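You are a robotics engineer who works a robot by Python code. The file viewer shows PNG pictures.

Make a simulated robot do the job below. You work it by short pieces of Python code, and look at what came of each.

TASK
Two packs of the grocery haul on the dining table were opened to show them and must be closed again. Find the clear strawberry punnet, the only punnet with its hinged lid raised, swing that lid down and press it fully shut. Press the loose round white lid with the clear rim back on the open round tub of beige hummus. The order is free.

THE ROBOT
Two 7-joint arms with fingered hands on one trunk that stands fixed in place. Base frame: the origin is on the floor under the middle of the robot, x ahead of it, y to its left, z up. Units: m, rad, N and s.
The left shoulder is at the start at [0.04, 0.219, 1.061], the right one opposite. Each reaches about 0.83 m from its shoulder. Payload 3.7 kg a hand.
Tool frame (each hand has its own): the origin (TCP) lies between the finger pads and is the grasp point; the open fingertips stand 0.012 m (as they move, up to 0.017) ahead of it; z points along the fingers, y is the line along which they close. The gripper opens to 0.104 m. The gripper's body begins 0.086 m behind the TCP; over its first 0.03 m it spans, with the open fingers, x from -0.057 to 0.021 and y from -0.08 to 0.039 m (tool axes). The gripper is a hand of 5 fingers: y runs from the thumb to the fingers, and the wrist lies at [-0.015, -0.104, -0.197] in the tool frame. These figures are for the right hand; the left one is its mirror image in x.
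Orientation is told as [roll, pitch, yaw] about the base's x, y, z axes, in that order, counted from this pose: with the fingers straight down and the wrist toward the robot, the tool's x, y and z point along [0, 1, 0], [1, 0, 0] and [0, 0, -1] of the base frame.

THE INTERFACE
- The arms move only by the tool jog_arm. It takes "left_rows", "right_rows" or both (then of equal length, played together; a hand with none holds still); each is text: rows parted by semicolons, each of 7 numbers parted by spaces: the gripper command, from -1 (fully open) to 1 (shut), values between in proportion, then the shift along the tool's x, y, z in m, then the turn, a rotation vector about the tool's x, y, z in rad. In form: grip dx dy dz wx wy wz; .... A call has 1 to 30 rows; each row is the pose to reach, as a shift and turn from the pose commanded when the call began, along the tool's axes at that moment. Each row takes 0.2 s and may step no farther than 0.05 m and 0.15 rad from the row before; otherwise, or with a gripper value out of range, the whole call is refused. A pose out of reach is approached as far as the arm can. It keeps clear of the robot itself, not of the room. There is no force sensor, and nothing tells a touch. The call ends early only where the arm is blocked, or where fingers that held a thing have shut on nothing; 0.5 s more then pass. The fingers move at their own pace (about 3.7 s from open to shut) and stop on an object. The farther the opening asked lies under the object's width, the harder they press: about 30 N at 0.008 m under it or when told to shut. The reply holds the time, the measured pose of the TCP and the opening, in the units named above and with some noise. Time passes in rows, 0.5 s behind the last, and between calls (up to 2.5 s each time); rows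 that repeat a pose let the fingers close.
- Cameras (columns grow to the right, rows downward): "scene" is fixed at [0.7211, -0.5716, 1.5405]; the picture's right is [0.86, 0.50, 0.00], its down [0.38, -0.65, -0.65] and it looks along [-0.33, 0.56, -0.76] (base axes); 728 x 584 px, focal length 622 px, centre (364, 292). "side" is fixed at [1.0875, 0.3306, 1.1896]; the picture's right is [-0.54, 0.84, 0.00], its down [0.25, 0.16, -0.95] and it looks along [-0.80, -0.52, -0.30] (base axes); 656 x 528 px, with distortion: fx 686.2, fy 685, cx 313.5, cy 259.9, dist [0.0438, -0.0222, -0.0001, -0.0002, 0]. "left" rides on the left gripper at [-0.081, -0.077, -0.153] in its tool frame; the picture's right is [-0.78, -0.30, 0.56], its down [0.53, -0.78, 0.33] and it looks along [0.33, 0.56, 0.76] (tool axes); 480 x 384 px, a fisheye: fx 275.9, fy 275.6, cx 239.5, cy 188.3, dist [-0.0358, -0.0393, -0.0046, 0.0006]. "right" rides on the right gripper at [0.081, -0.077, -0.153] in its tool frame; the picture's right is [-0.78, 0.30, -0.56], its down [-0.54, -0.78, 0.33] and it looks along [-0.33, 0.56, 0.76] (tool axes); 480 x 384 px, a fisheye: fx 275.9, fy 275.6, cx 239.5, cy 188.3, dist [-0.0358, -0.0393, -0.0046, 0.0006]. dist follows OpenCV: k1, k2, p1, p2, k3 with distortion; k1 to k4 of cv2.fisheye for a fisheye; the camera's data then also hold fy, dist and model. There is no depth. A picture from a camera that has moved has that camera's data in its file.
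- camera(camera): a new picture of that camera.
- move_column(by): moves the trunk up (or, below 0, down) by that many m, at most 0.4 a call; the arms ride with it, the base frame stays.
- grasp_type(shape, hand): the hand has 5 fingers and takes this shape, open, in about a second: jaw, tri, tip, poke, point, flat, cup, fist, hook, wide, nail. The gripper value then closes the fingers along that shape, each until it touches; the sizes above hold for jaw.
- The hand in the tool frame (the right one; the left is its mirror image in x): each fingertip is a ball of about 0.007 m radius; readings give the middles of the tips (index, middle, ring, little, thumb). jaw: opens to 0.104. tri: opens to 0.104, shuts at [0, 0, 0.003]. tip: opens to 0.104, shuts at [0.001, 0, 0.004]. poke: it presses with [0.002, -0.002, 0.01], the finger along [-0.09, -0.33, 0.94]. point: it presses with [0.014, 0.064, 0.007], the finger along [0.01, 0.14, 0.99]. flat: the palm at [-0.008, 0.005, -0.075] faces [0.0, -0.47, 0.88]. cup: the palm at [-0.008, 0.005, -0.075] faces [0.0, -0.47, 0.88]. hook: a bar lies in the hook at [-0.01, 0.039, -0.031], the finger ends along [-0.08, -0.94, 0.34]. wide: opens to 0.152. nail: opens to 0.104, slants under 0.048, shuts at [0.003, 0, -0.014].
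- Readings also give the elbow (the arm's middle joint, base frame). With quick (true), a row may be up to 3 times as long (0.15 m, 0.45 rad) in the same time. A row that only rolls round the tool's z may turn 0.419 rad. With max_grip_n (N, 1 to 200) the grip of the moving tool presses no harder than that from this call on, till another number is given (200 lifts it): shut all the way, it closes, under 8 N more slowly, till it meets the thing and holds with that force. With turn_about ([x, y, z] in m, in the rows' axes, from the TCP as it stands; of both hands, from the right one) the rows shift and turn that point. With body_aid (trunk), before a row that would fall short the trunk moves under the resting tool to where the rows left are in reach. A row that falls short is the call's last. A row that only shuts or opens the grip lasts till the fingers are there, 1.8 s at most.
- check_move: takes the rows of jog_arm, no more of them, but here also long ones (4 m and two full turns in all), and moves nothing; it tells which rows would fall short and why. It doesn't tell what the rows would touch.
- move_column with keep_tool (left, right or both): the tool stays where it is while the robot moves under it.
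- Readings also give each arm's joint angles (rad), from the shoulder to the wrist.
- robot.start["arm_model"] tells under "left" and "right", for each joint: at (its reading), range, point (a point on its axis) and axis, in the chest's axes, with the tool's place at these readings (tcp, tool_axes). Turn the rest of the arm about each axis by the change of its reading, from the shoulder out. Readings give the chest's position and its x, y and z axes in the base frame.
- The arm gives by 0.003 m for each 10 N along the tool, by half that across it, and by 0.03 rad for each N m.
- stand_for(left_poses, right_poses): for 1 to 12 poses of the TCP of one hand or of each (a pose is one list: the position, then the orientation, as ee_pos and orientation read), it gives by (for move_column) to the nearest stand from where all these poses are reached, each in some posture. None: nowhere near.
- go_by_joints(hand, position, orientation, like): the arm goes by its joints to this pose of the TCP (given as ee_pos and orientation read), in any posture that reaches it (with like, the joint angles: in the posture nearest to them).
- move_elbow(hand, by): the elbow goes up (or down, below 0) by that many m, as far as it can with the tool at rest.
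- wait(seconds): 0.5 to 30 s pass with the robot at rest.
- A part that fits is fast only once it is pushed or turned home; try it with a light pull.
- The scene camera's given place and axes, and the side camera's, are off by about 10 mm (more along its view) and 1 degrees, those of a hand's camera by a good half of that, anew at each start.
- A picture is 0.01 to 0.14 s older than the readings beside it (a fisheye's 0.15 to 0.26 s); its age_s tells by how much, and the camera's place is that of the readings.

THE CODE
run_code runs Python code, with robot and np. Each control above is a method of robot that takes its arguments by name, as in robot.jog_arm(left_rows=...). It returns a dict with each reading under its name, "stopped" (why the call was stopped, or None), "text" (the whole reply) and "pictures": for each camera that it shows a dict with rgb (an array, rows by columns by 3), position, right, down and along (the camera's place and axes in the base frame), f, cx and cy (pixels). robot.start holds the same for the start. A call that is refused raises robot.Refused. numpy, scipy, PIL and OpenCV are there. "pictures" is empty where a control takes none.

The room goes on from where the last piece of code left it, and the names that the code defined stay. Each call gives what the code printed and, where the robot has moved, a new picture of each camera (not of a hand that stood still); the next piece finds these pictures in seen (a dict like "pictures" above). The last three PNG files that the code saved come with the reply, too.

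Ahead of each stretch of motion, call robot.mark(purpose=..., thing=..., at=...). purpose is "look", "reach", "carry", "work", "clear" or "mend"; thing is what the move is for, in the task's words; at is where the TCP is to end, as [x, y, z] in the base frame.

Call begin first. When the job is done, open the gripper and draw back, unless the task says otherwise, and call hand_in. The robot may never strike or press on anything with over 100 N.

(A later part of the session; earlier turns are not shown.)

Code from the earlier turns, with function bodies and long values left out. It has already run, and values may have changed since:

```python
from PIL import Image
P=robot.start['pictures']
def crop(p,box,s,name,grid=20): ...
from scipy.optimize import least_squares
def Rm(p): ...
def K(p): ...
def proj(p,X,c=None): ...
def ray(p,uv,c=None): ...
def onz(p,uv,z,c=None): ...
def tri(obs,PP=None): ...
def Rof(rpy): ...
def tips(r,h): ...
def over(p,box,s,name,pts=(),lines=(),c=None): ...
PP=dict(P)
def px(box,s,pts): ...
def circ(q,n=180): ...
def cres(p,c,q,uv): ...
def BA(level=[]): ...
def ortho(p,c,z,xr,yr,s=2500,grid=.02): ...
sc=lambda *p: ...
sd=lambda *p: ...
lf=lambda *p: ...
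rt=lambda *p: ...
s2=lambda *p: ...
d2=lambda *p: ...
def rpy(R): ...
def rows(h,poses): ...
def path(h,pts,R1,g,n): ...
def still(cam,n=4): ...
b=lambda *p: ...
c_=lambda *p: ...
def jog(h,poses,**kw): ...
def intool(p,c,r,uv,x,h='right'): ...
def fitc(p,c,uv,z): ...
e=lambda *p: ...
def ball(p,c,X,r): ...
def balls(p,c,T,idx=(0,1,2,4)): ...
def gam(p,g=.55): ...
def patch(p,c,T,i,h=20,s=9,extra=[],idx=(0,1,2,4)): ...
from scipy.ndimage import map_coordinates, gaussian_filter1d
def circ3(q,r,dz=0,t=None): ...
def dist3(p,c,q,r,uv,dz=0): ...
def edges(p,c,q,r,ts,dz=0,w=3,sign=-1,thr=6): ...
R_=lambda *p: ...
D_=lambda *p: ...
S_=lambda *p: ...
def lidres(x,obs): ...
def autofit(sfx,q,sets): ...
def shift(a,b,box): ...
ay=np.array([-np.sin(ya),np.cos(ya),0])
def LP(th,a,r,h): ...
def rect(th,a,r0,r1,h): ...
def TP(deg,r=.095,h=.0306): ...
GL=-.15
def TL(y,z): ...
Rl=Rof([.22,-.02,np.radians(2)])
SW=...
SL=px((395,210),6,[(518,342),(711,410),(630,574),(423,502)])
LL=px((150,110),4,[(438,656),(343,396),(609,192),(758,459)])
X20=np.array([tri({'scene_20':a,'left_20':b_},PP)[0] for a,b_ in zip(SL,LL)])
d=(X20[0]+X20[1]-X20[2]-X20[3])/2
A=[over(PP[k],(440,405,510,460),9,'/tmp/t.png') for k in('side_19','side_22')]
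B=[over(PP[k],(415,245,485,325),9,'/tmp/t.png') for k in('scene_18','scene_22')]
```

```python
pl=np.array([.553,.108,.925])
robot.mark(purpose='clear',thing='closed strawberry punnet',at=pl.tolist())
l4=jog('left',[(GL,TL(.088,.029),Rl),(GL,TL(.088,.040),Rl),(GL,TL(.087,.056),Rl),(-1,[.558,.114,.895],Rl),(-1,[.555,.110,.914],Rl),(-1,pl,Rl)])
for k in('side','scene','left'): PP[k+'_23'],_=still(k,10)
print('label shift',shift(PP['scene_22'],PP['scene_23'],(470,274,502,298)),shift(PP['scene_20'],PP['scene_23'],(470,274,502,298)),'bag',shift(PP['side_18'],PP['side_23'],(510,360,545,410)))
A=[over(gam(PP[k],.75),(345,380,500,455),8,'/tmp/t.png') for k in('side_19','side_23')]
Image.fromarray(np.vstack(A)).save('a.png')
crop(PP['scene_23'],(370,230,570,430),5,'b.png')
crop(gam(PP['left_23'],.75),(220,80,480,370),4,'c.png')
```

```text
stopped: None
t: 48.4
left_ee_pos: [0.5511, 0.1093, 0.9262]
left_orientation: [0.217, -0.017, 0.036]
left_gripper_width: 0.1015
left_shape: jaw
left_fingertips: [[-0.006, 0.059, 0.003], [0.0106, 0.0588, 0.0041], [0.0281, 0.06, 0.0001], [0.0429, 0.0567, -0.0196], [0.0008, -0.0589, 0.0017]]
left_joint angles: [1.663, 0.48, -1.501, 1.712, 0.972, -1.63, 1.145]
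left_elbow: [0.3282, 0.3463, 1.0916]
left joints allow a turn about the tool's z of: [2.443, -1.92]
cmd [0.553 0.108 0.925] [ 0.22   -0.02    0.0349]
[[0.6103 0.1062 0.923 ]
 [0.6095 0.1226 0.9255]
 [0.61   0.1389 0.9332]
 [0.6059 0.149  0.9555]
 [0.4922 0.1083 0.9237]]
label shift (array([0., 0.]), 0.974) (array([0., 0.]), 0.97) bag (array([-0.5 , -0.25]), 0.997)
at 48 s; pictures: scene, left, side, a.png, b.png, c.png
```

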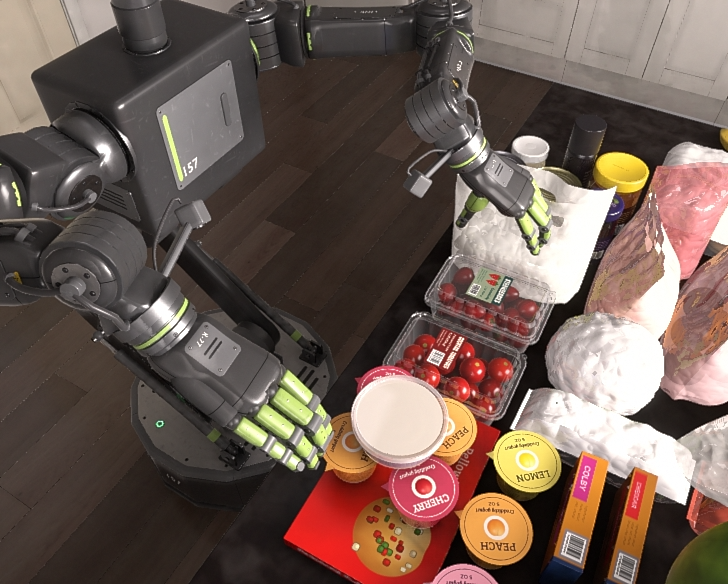

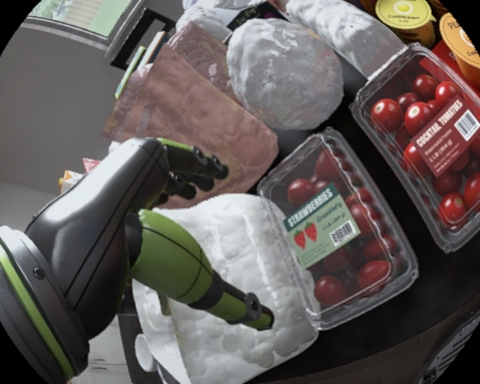

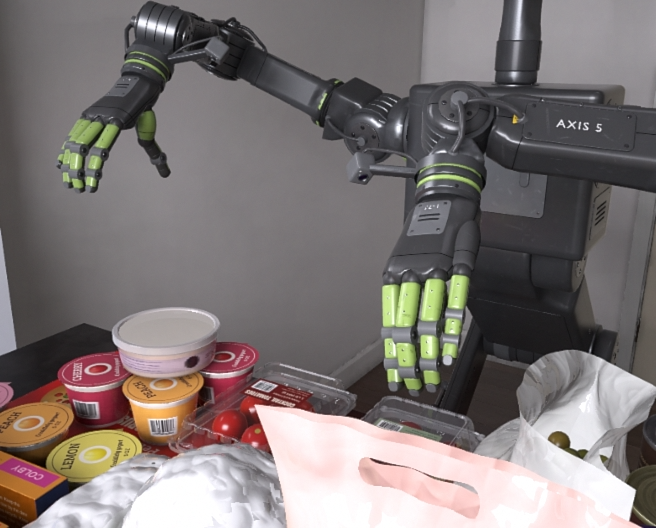

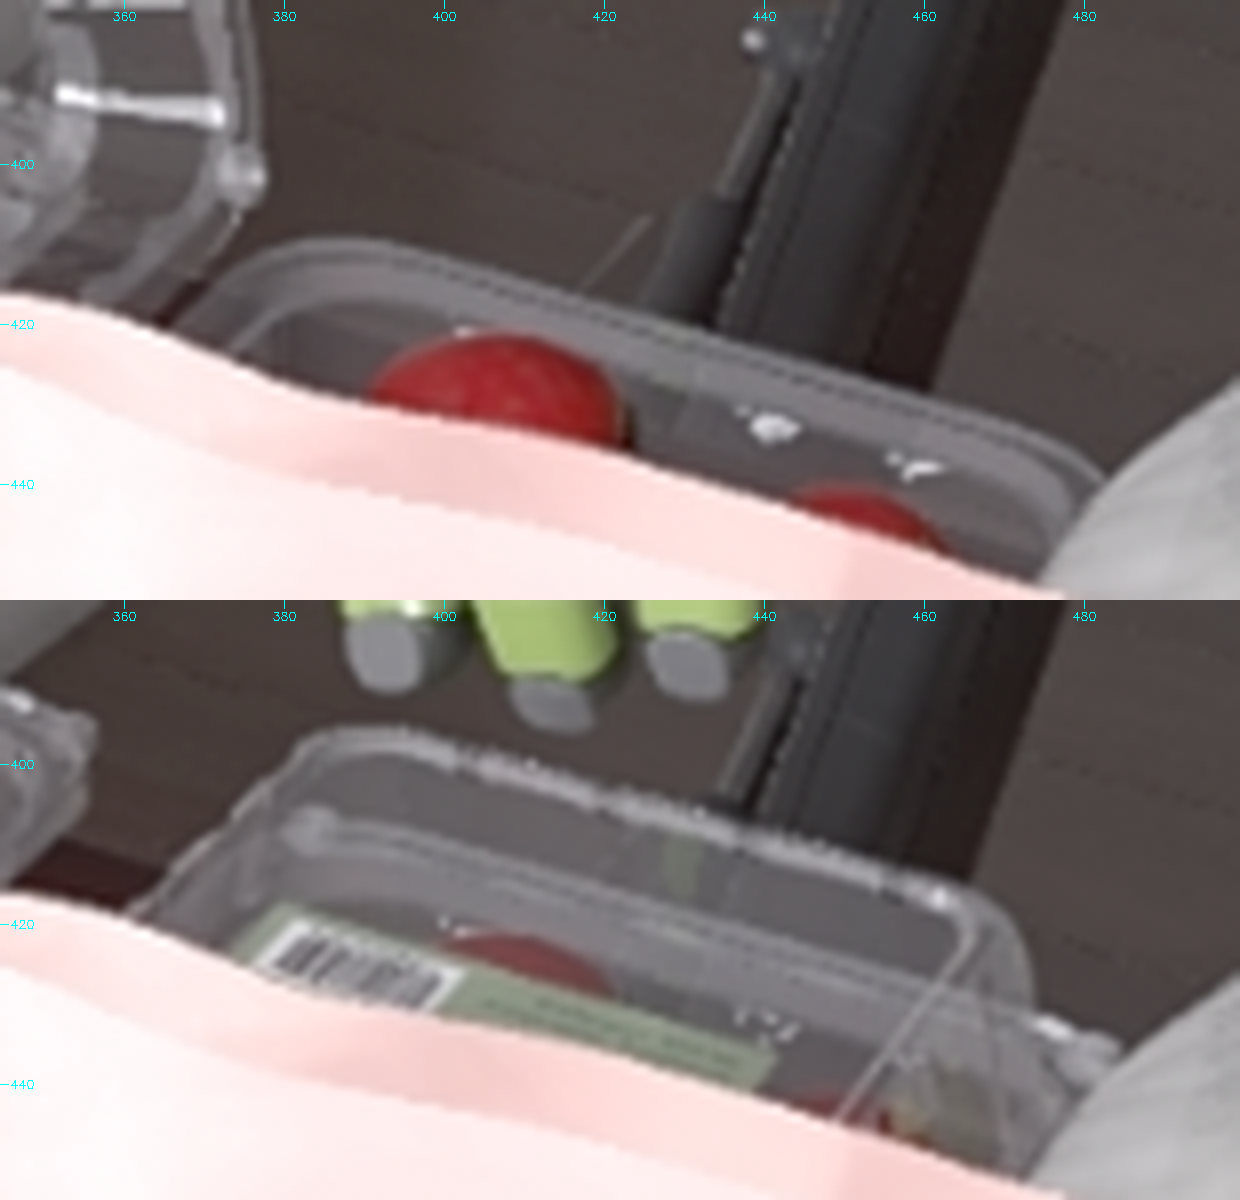

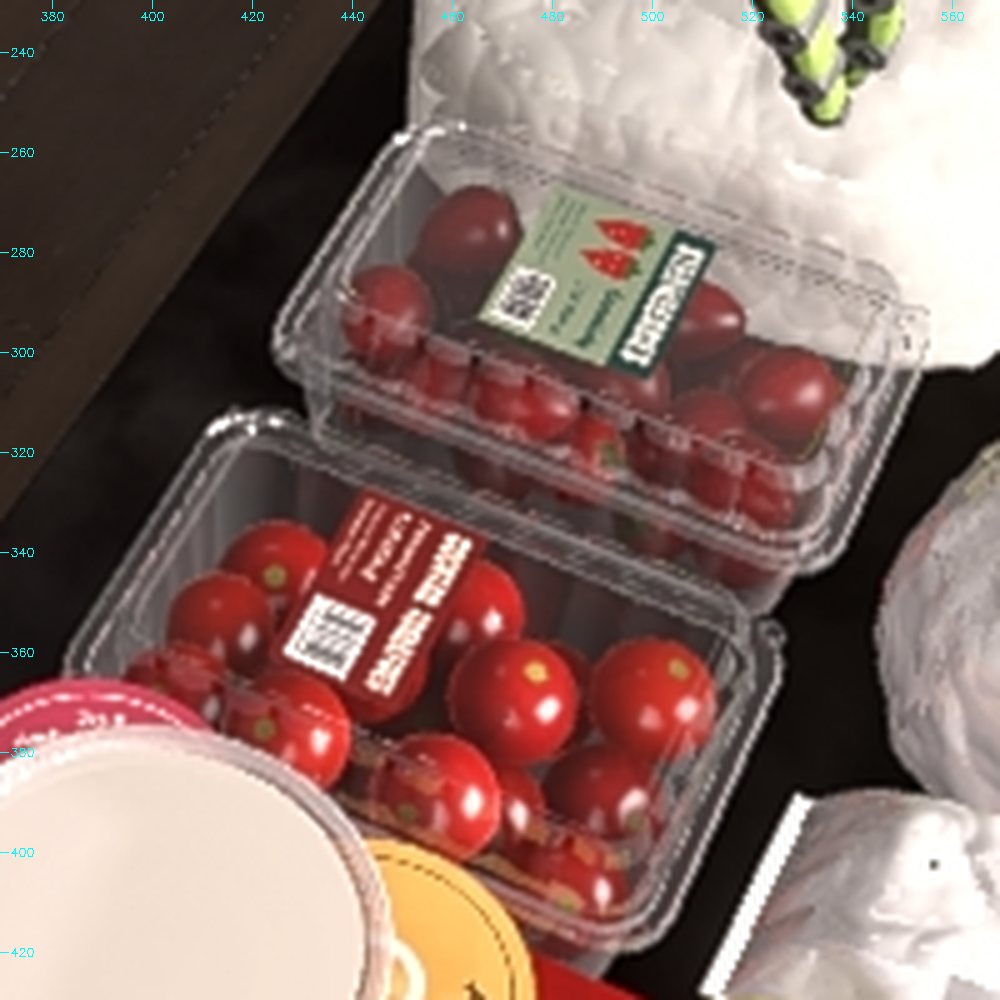

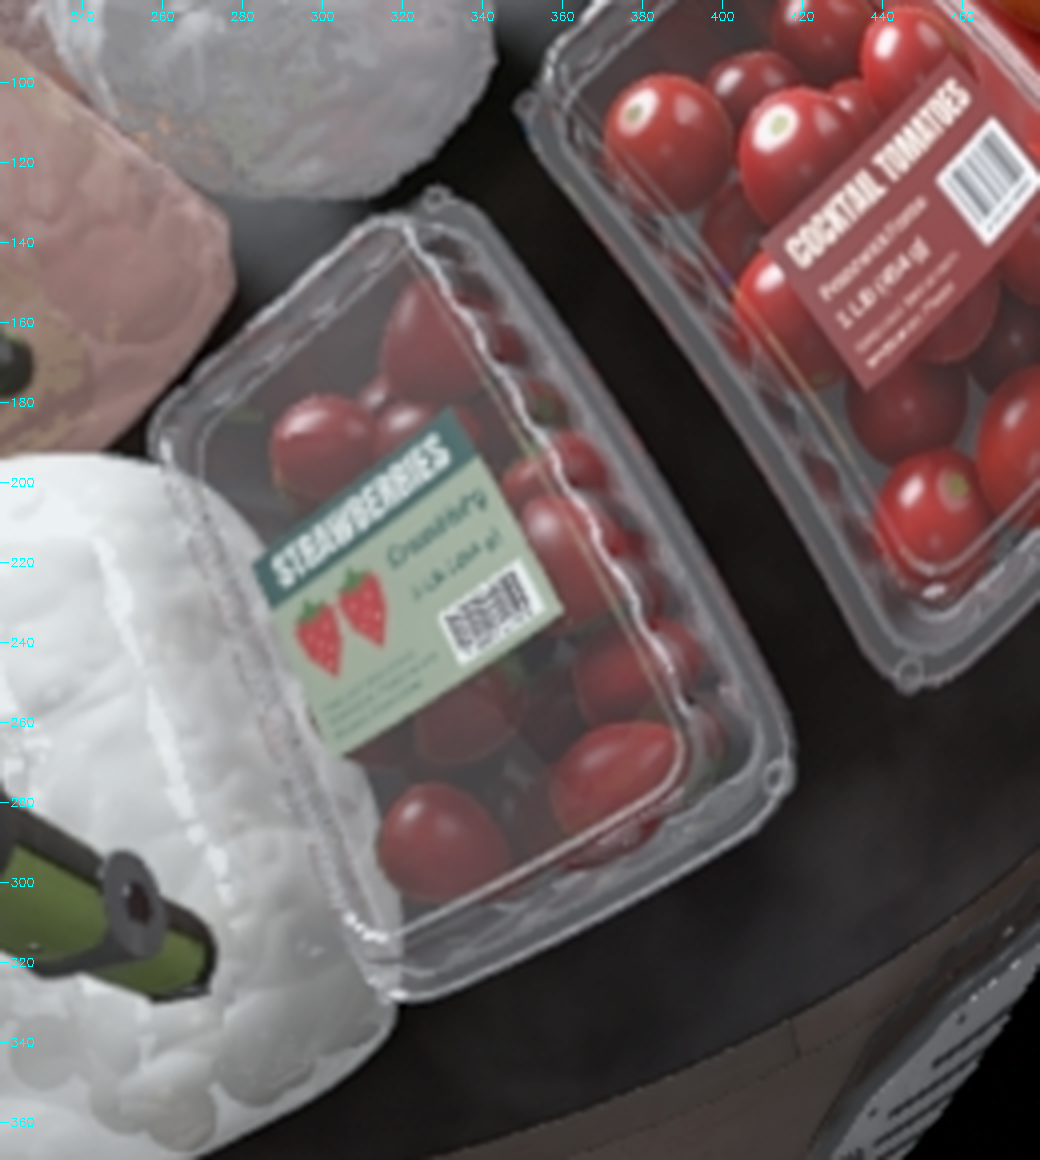

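```python
def line(p,y0,y1,xs):
    g=p['rgb'].astype(float).mean(2); out=[]
    for xx in xs:
        yc=y0+(y1-y0)*(xx-395)/75; s=np.arange(yc-2,yc+1.6,.05)
        v=map_coordinates(g,[s,np.full(len(s),xx)],order=3); out.append(s[np.gradient(v).argmax()])
    out=np.array(out); f=least_squares(lambda c:c[0]+c[1]*(xs-395)/75-out,[y0,y1-y0],loss='soft_l1',f_scale=.2).x; return f[0],f[0]+f[1]
xs=np.arange(395,472)
a=line(PP['side_19'],409.9,432,xs); b_=line(PP['side_23'],407.8,429.9,xs); print(a,b_,np.subtract(a,b_))
print('deg',np.degrees(np.diff(np.subtract(a,b_))/75))
Image.fromarray(np.hstack([P['scene']['rgb'][100:,260:],PP['scene_23']['rgb'][100:,260:],np.clip(3*abs(P['scene']['rgb'].astype(int)-PP['scene_23']['rgb']),0,255).astype(np.uint8)[100:,260:]])).save('a.png')
crop(PP['side_23'],(95,290,245,390),7,'b.png')
print('hummus',shift(PP['side_18'],PP['side_23'],(181,355,201,370)),shift(PP['side_18'],PP['side_23'],(197,304,223,328)))
```

```text
(np.float64(410.0941434101923), np.float64(432.0556514855788)) (np.float64(407.80052476951965), np.float64(429.7583041918464)) [2.2936 2.2973]
deg [0.0028]
hummus (array([0., 0.]), 1.0) (array([0., 0.]), 0.999)
at 48 s; pictures: a.png, b.png
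```

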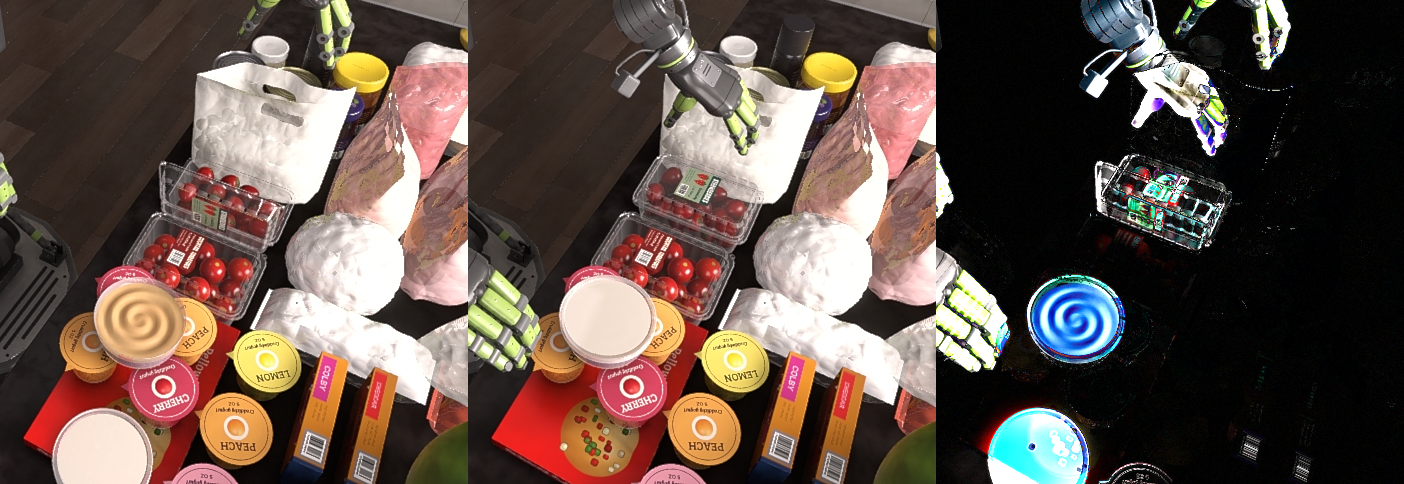

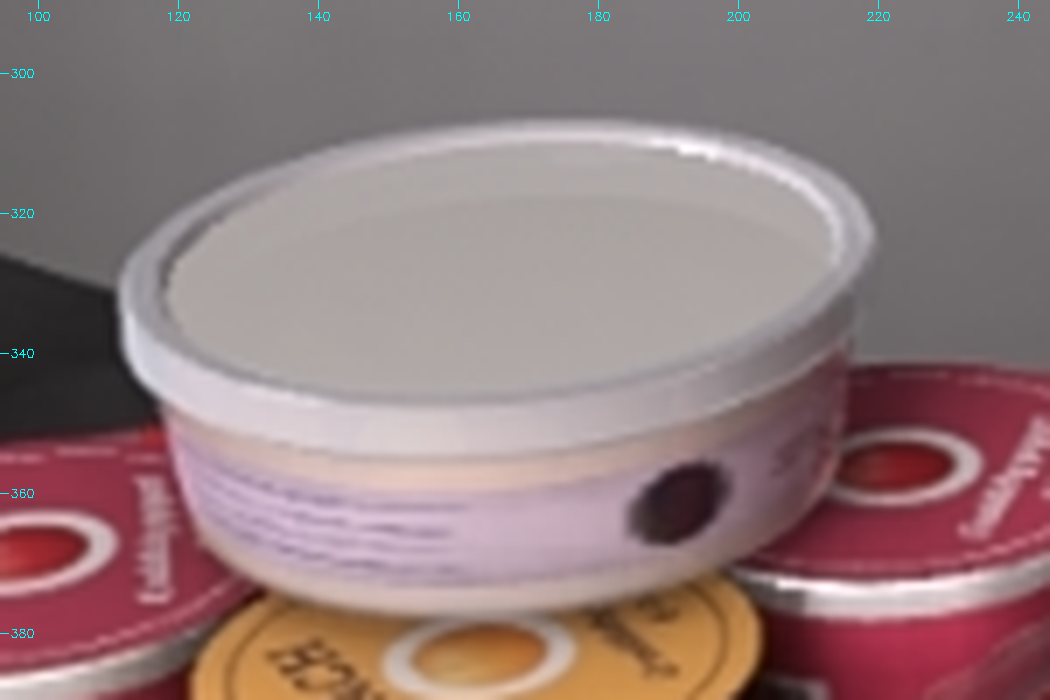

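```python
pe=np.array([.50,.12,1.05])
robot.mark(purpose='clear',thing='closed strawberry punnet',at=pe.tolist())
l5=jog('left',path('left',[[.538,.108,.985],pe],Rof([.08,0,0]),-1,6))
PP['scene_24'],_=still('scene'); PP['side_24'],_=still('side')
print('punnet label',shift(PP['scene_23'],PP['scene_24'],(470,274,502,298)),'hummus',shift(PP['side_23'],PP['side_24'],(197,304,223,328)))
A=[over(p,(420,550,510,584),8,'/tmp/t.png') for p in(P['scene'],PP['scene_4'],PP['scene_10'],PP['scene_24'])]
Image.fromarray(np.vstack(A)).save('a.png')
```

```text
stopped: None
t: 50.1
left_ee_pos: [0.5014, 0.121, 1.05]
left_orientation: [0.078, 0.003, 0.004]
left_gripper_width: 0.1015
left_shape: jaw
left_fingertips: [[-0.0069, 0.0578, 0.0038], [0.0106, 0.0588, 0.0041], [0.0281, 0.06, 0.0001], [0.0429, 0.0567, -0.0196], [0.0008, -0.0589, 0.0017]]
left_joint angles: [1.85, 0.585, -1.295, 1.782, 1.258, -1.754, 1.089]
left_elbow: [0.301, 0.38, 1.1395]
left joints allow a turn about the tool's z of: [2.269, -1.92]
cmd [0.5  0.12 1.05] [0.08 0.   0.  ]
[[0.5592 0.1146 1.0455]
 [0.5601 0.1321 1.0466]
 [0.5613 0.1493 1.0519]
 [0.558  0.1625 1.0727]
 [0.4425 0.1217 1.0485]]
punnet label (array([0., 0.]), 0.997) hummus (array([0., 0.]), 1.0)
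at 50 s; pictures: scene, left, side, t.png, a.png
```

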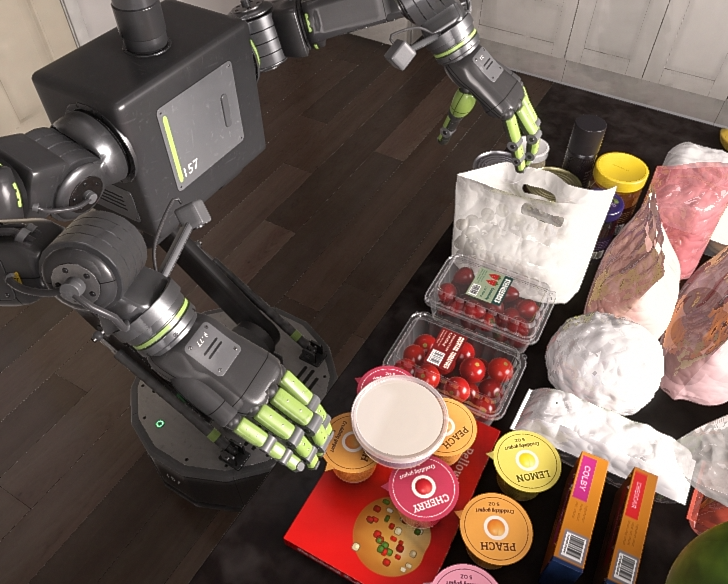

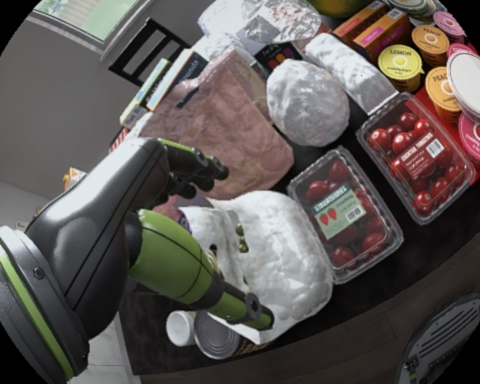

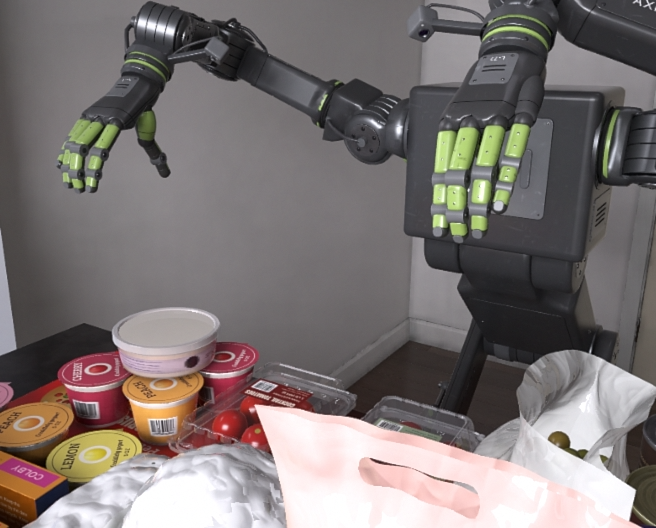

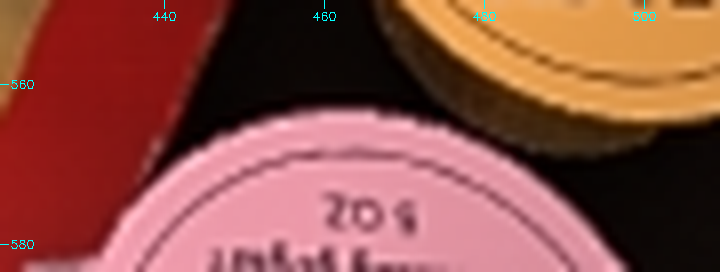

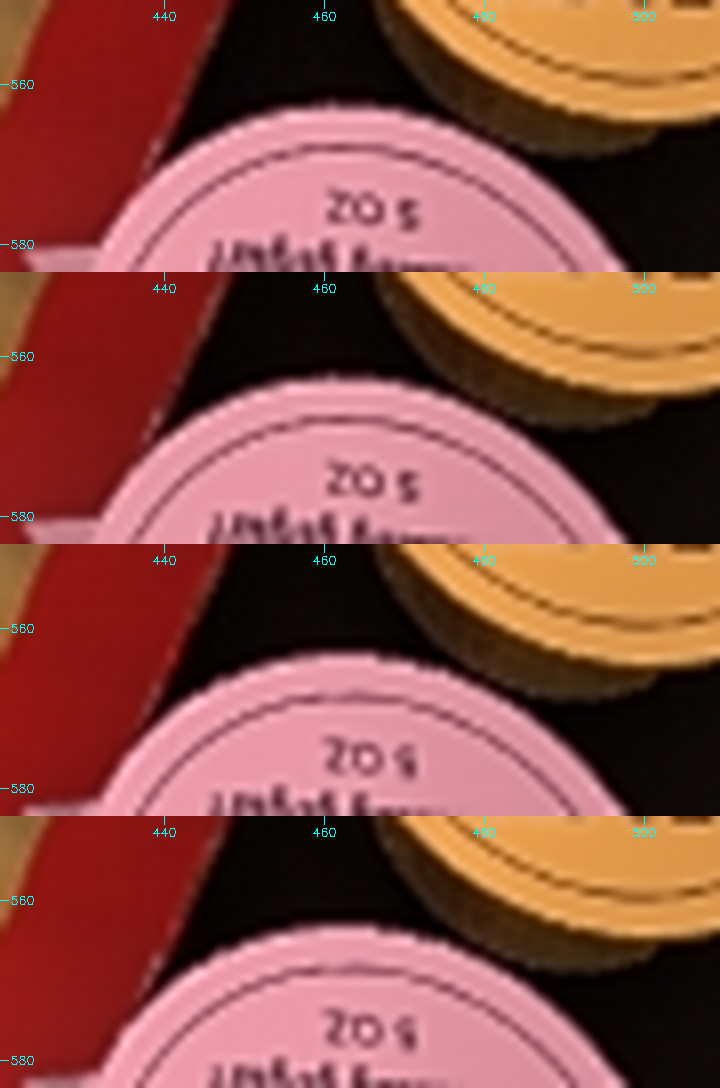

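Request:
hand_in()

```text
Handed in.
```

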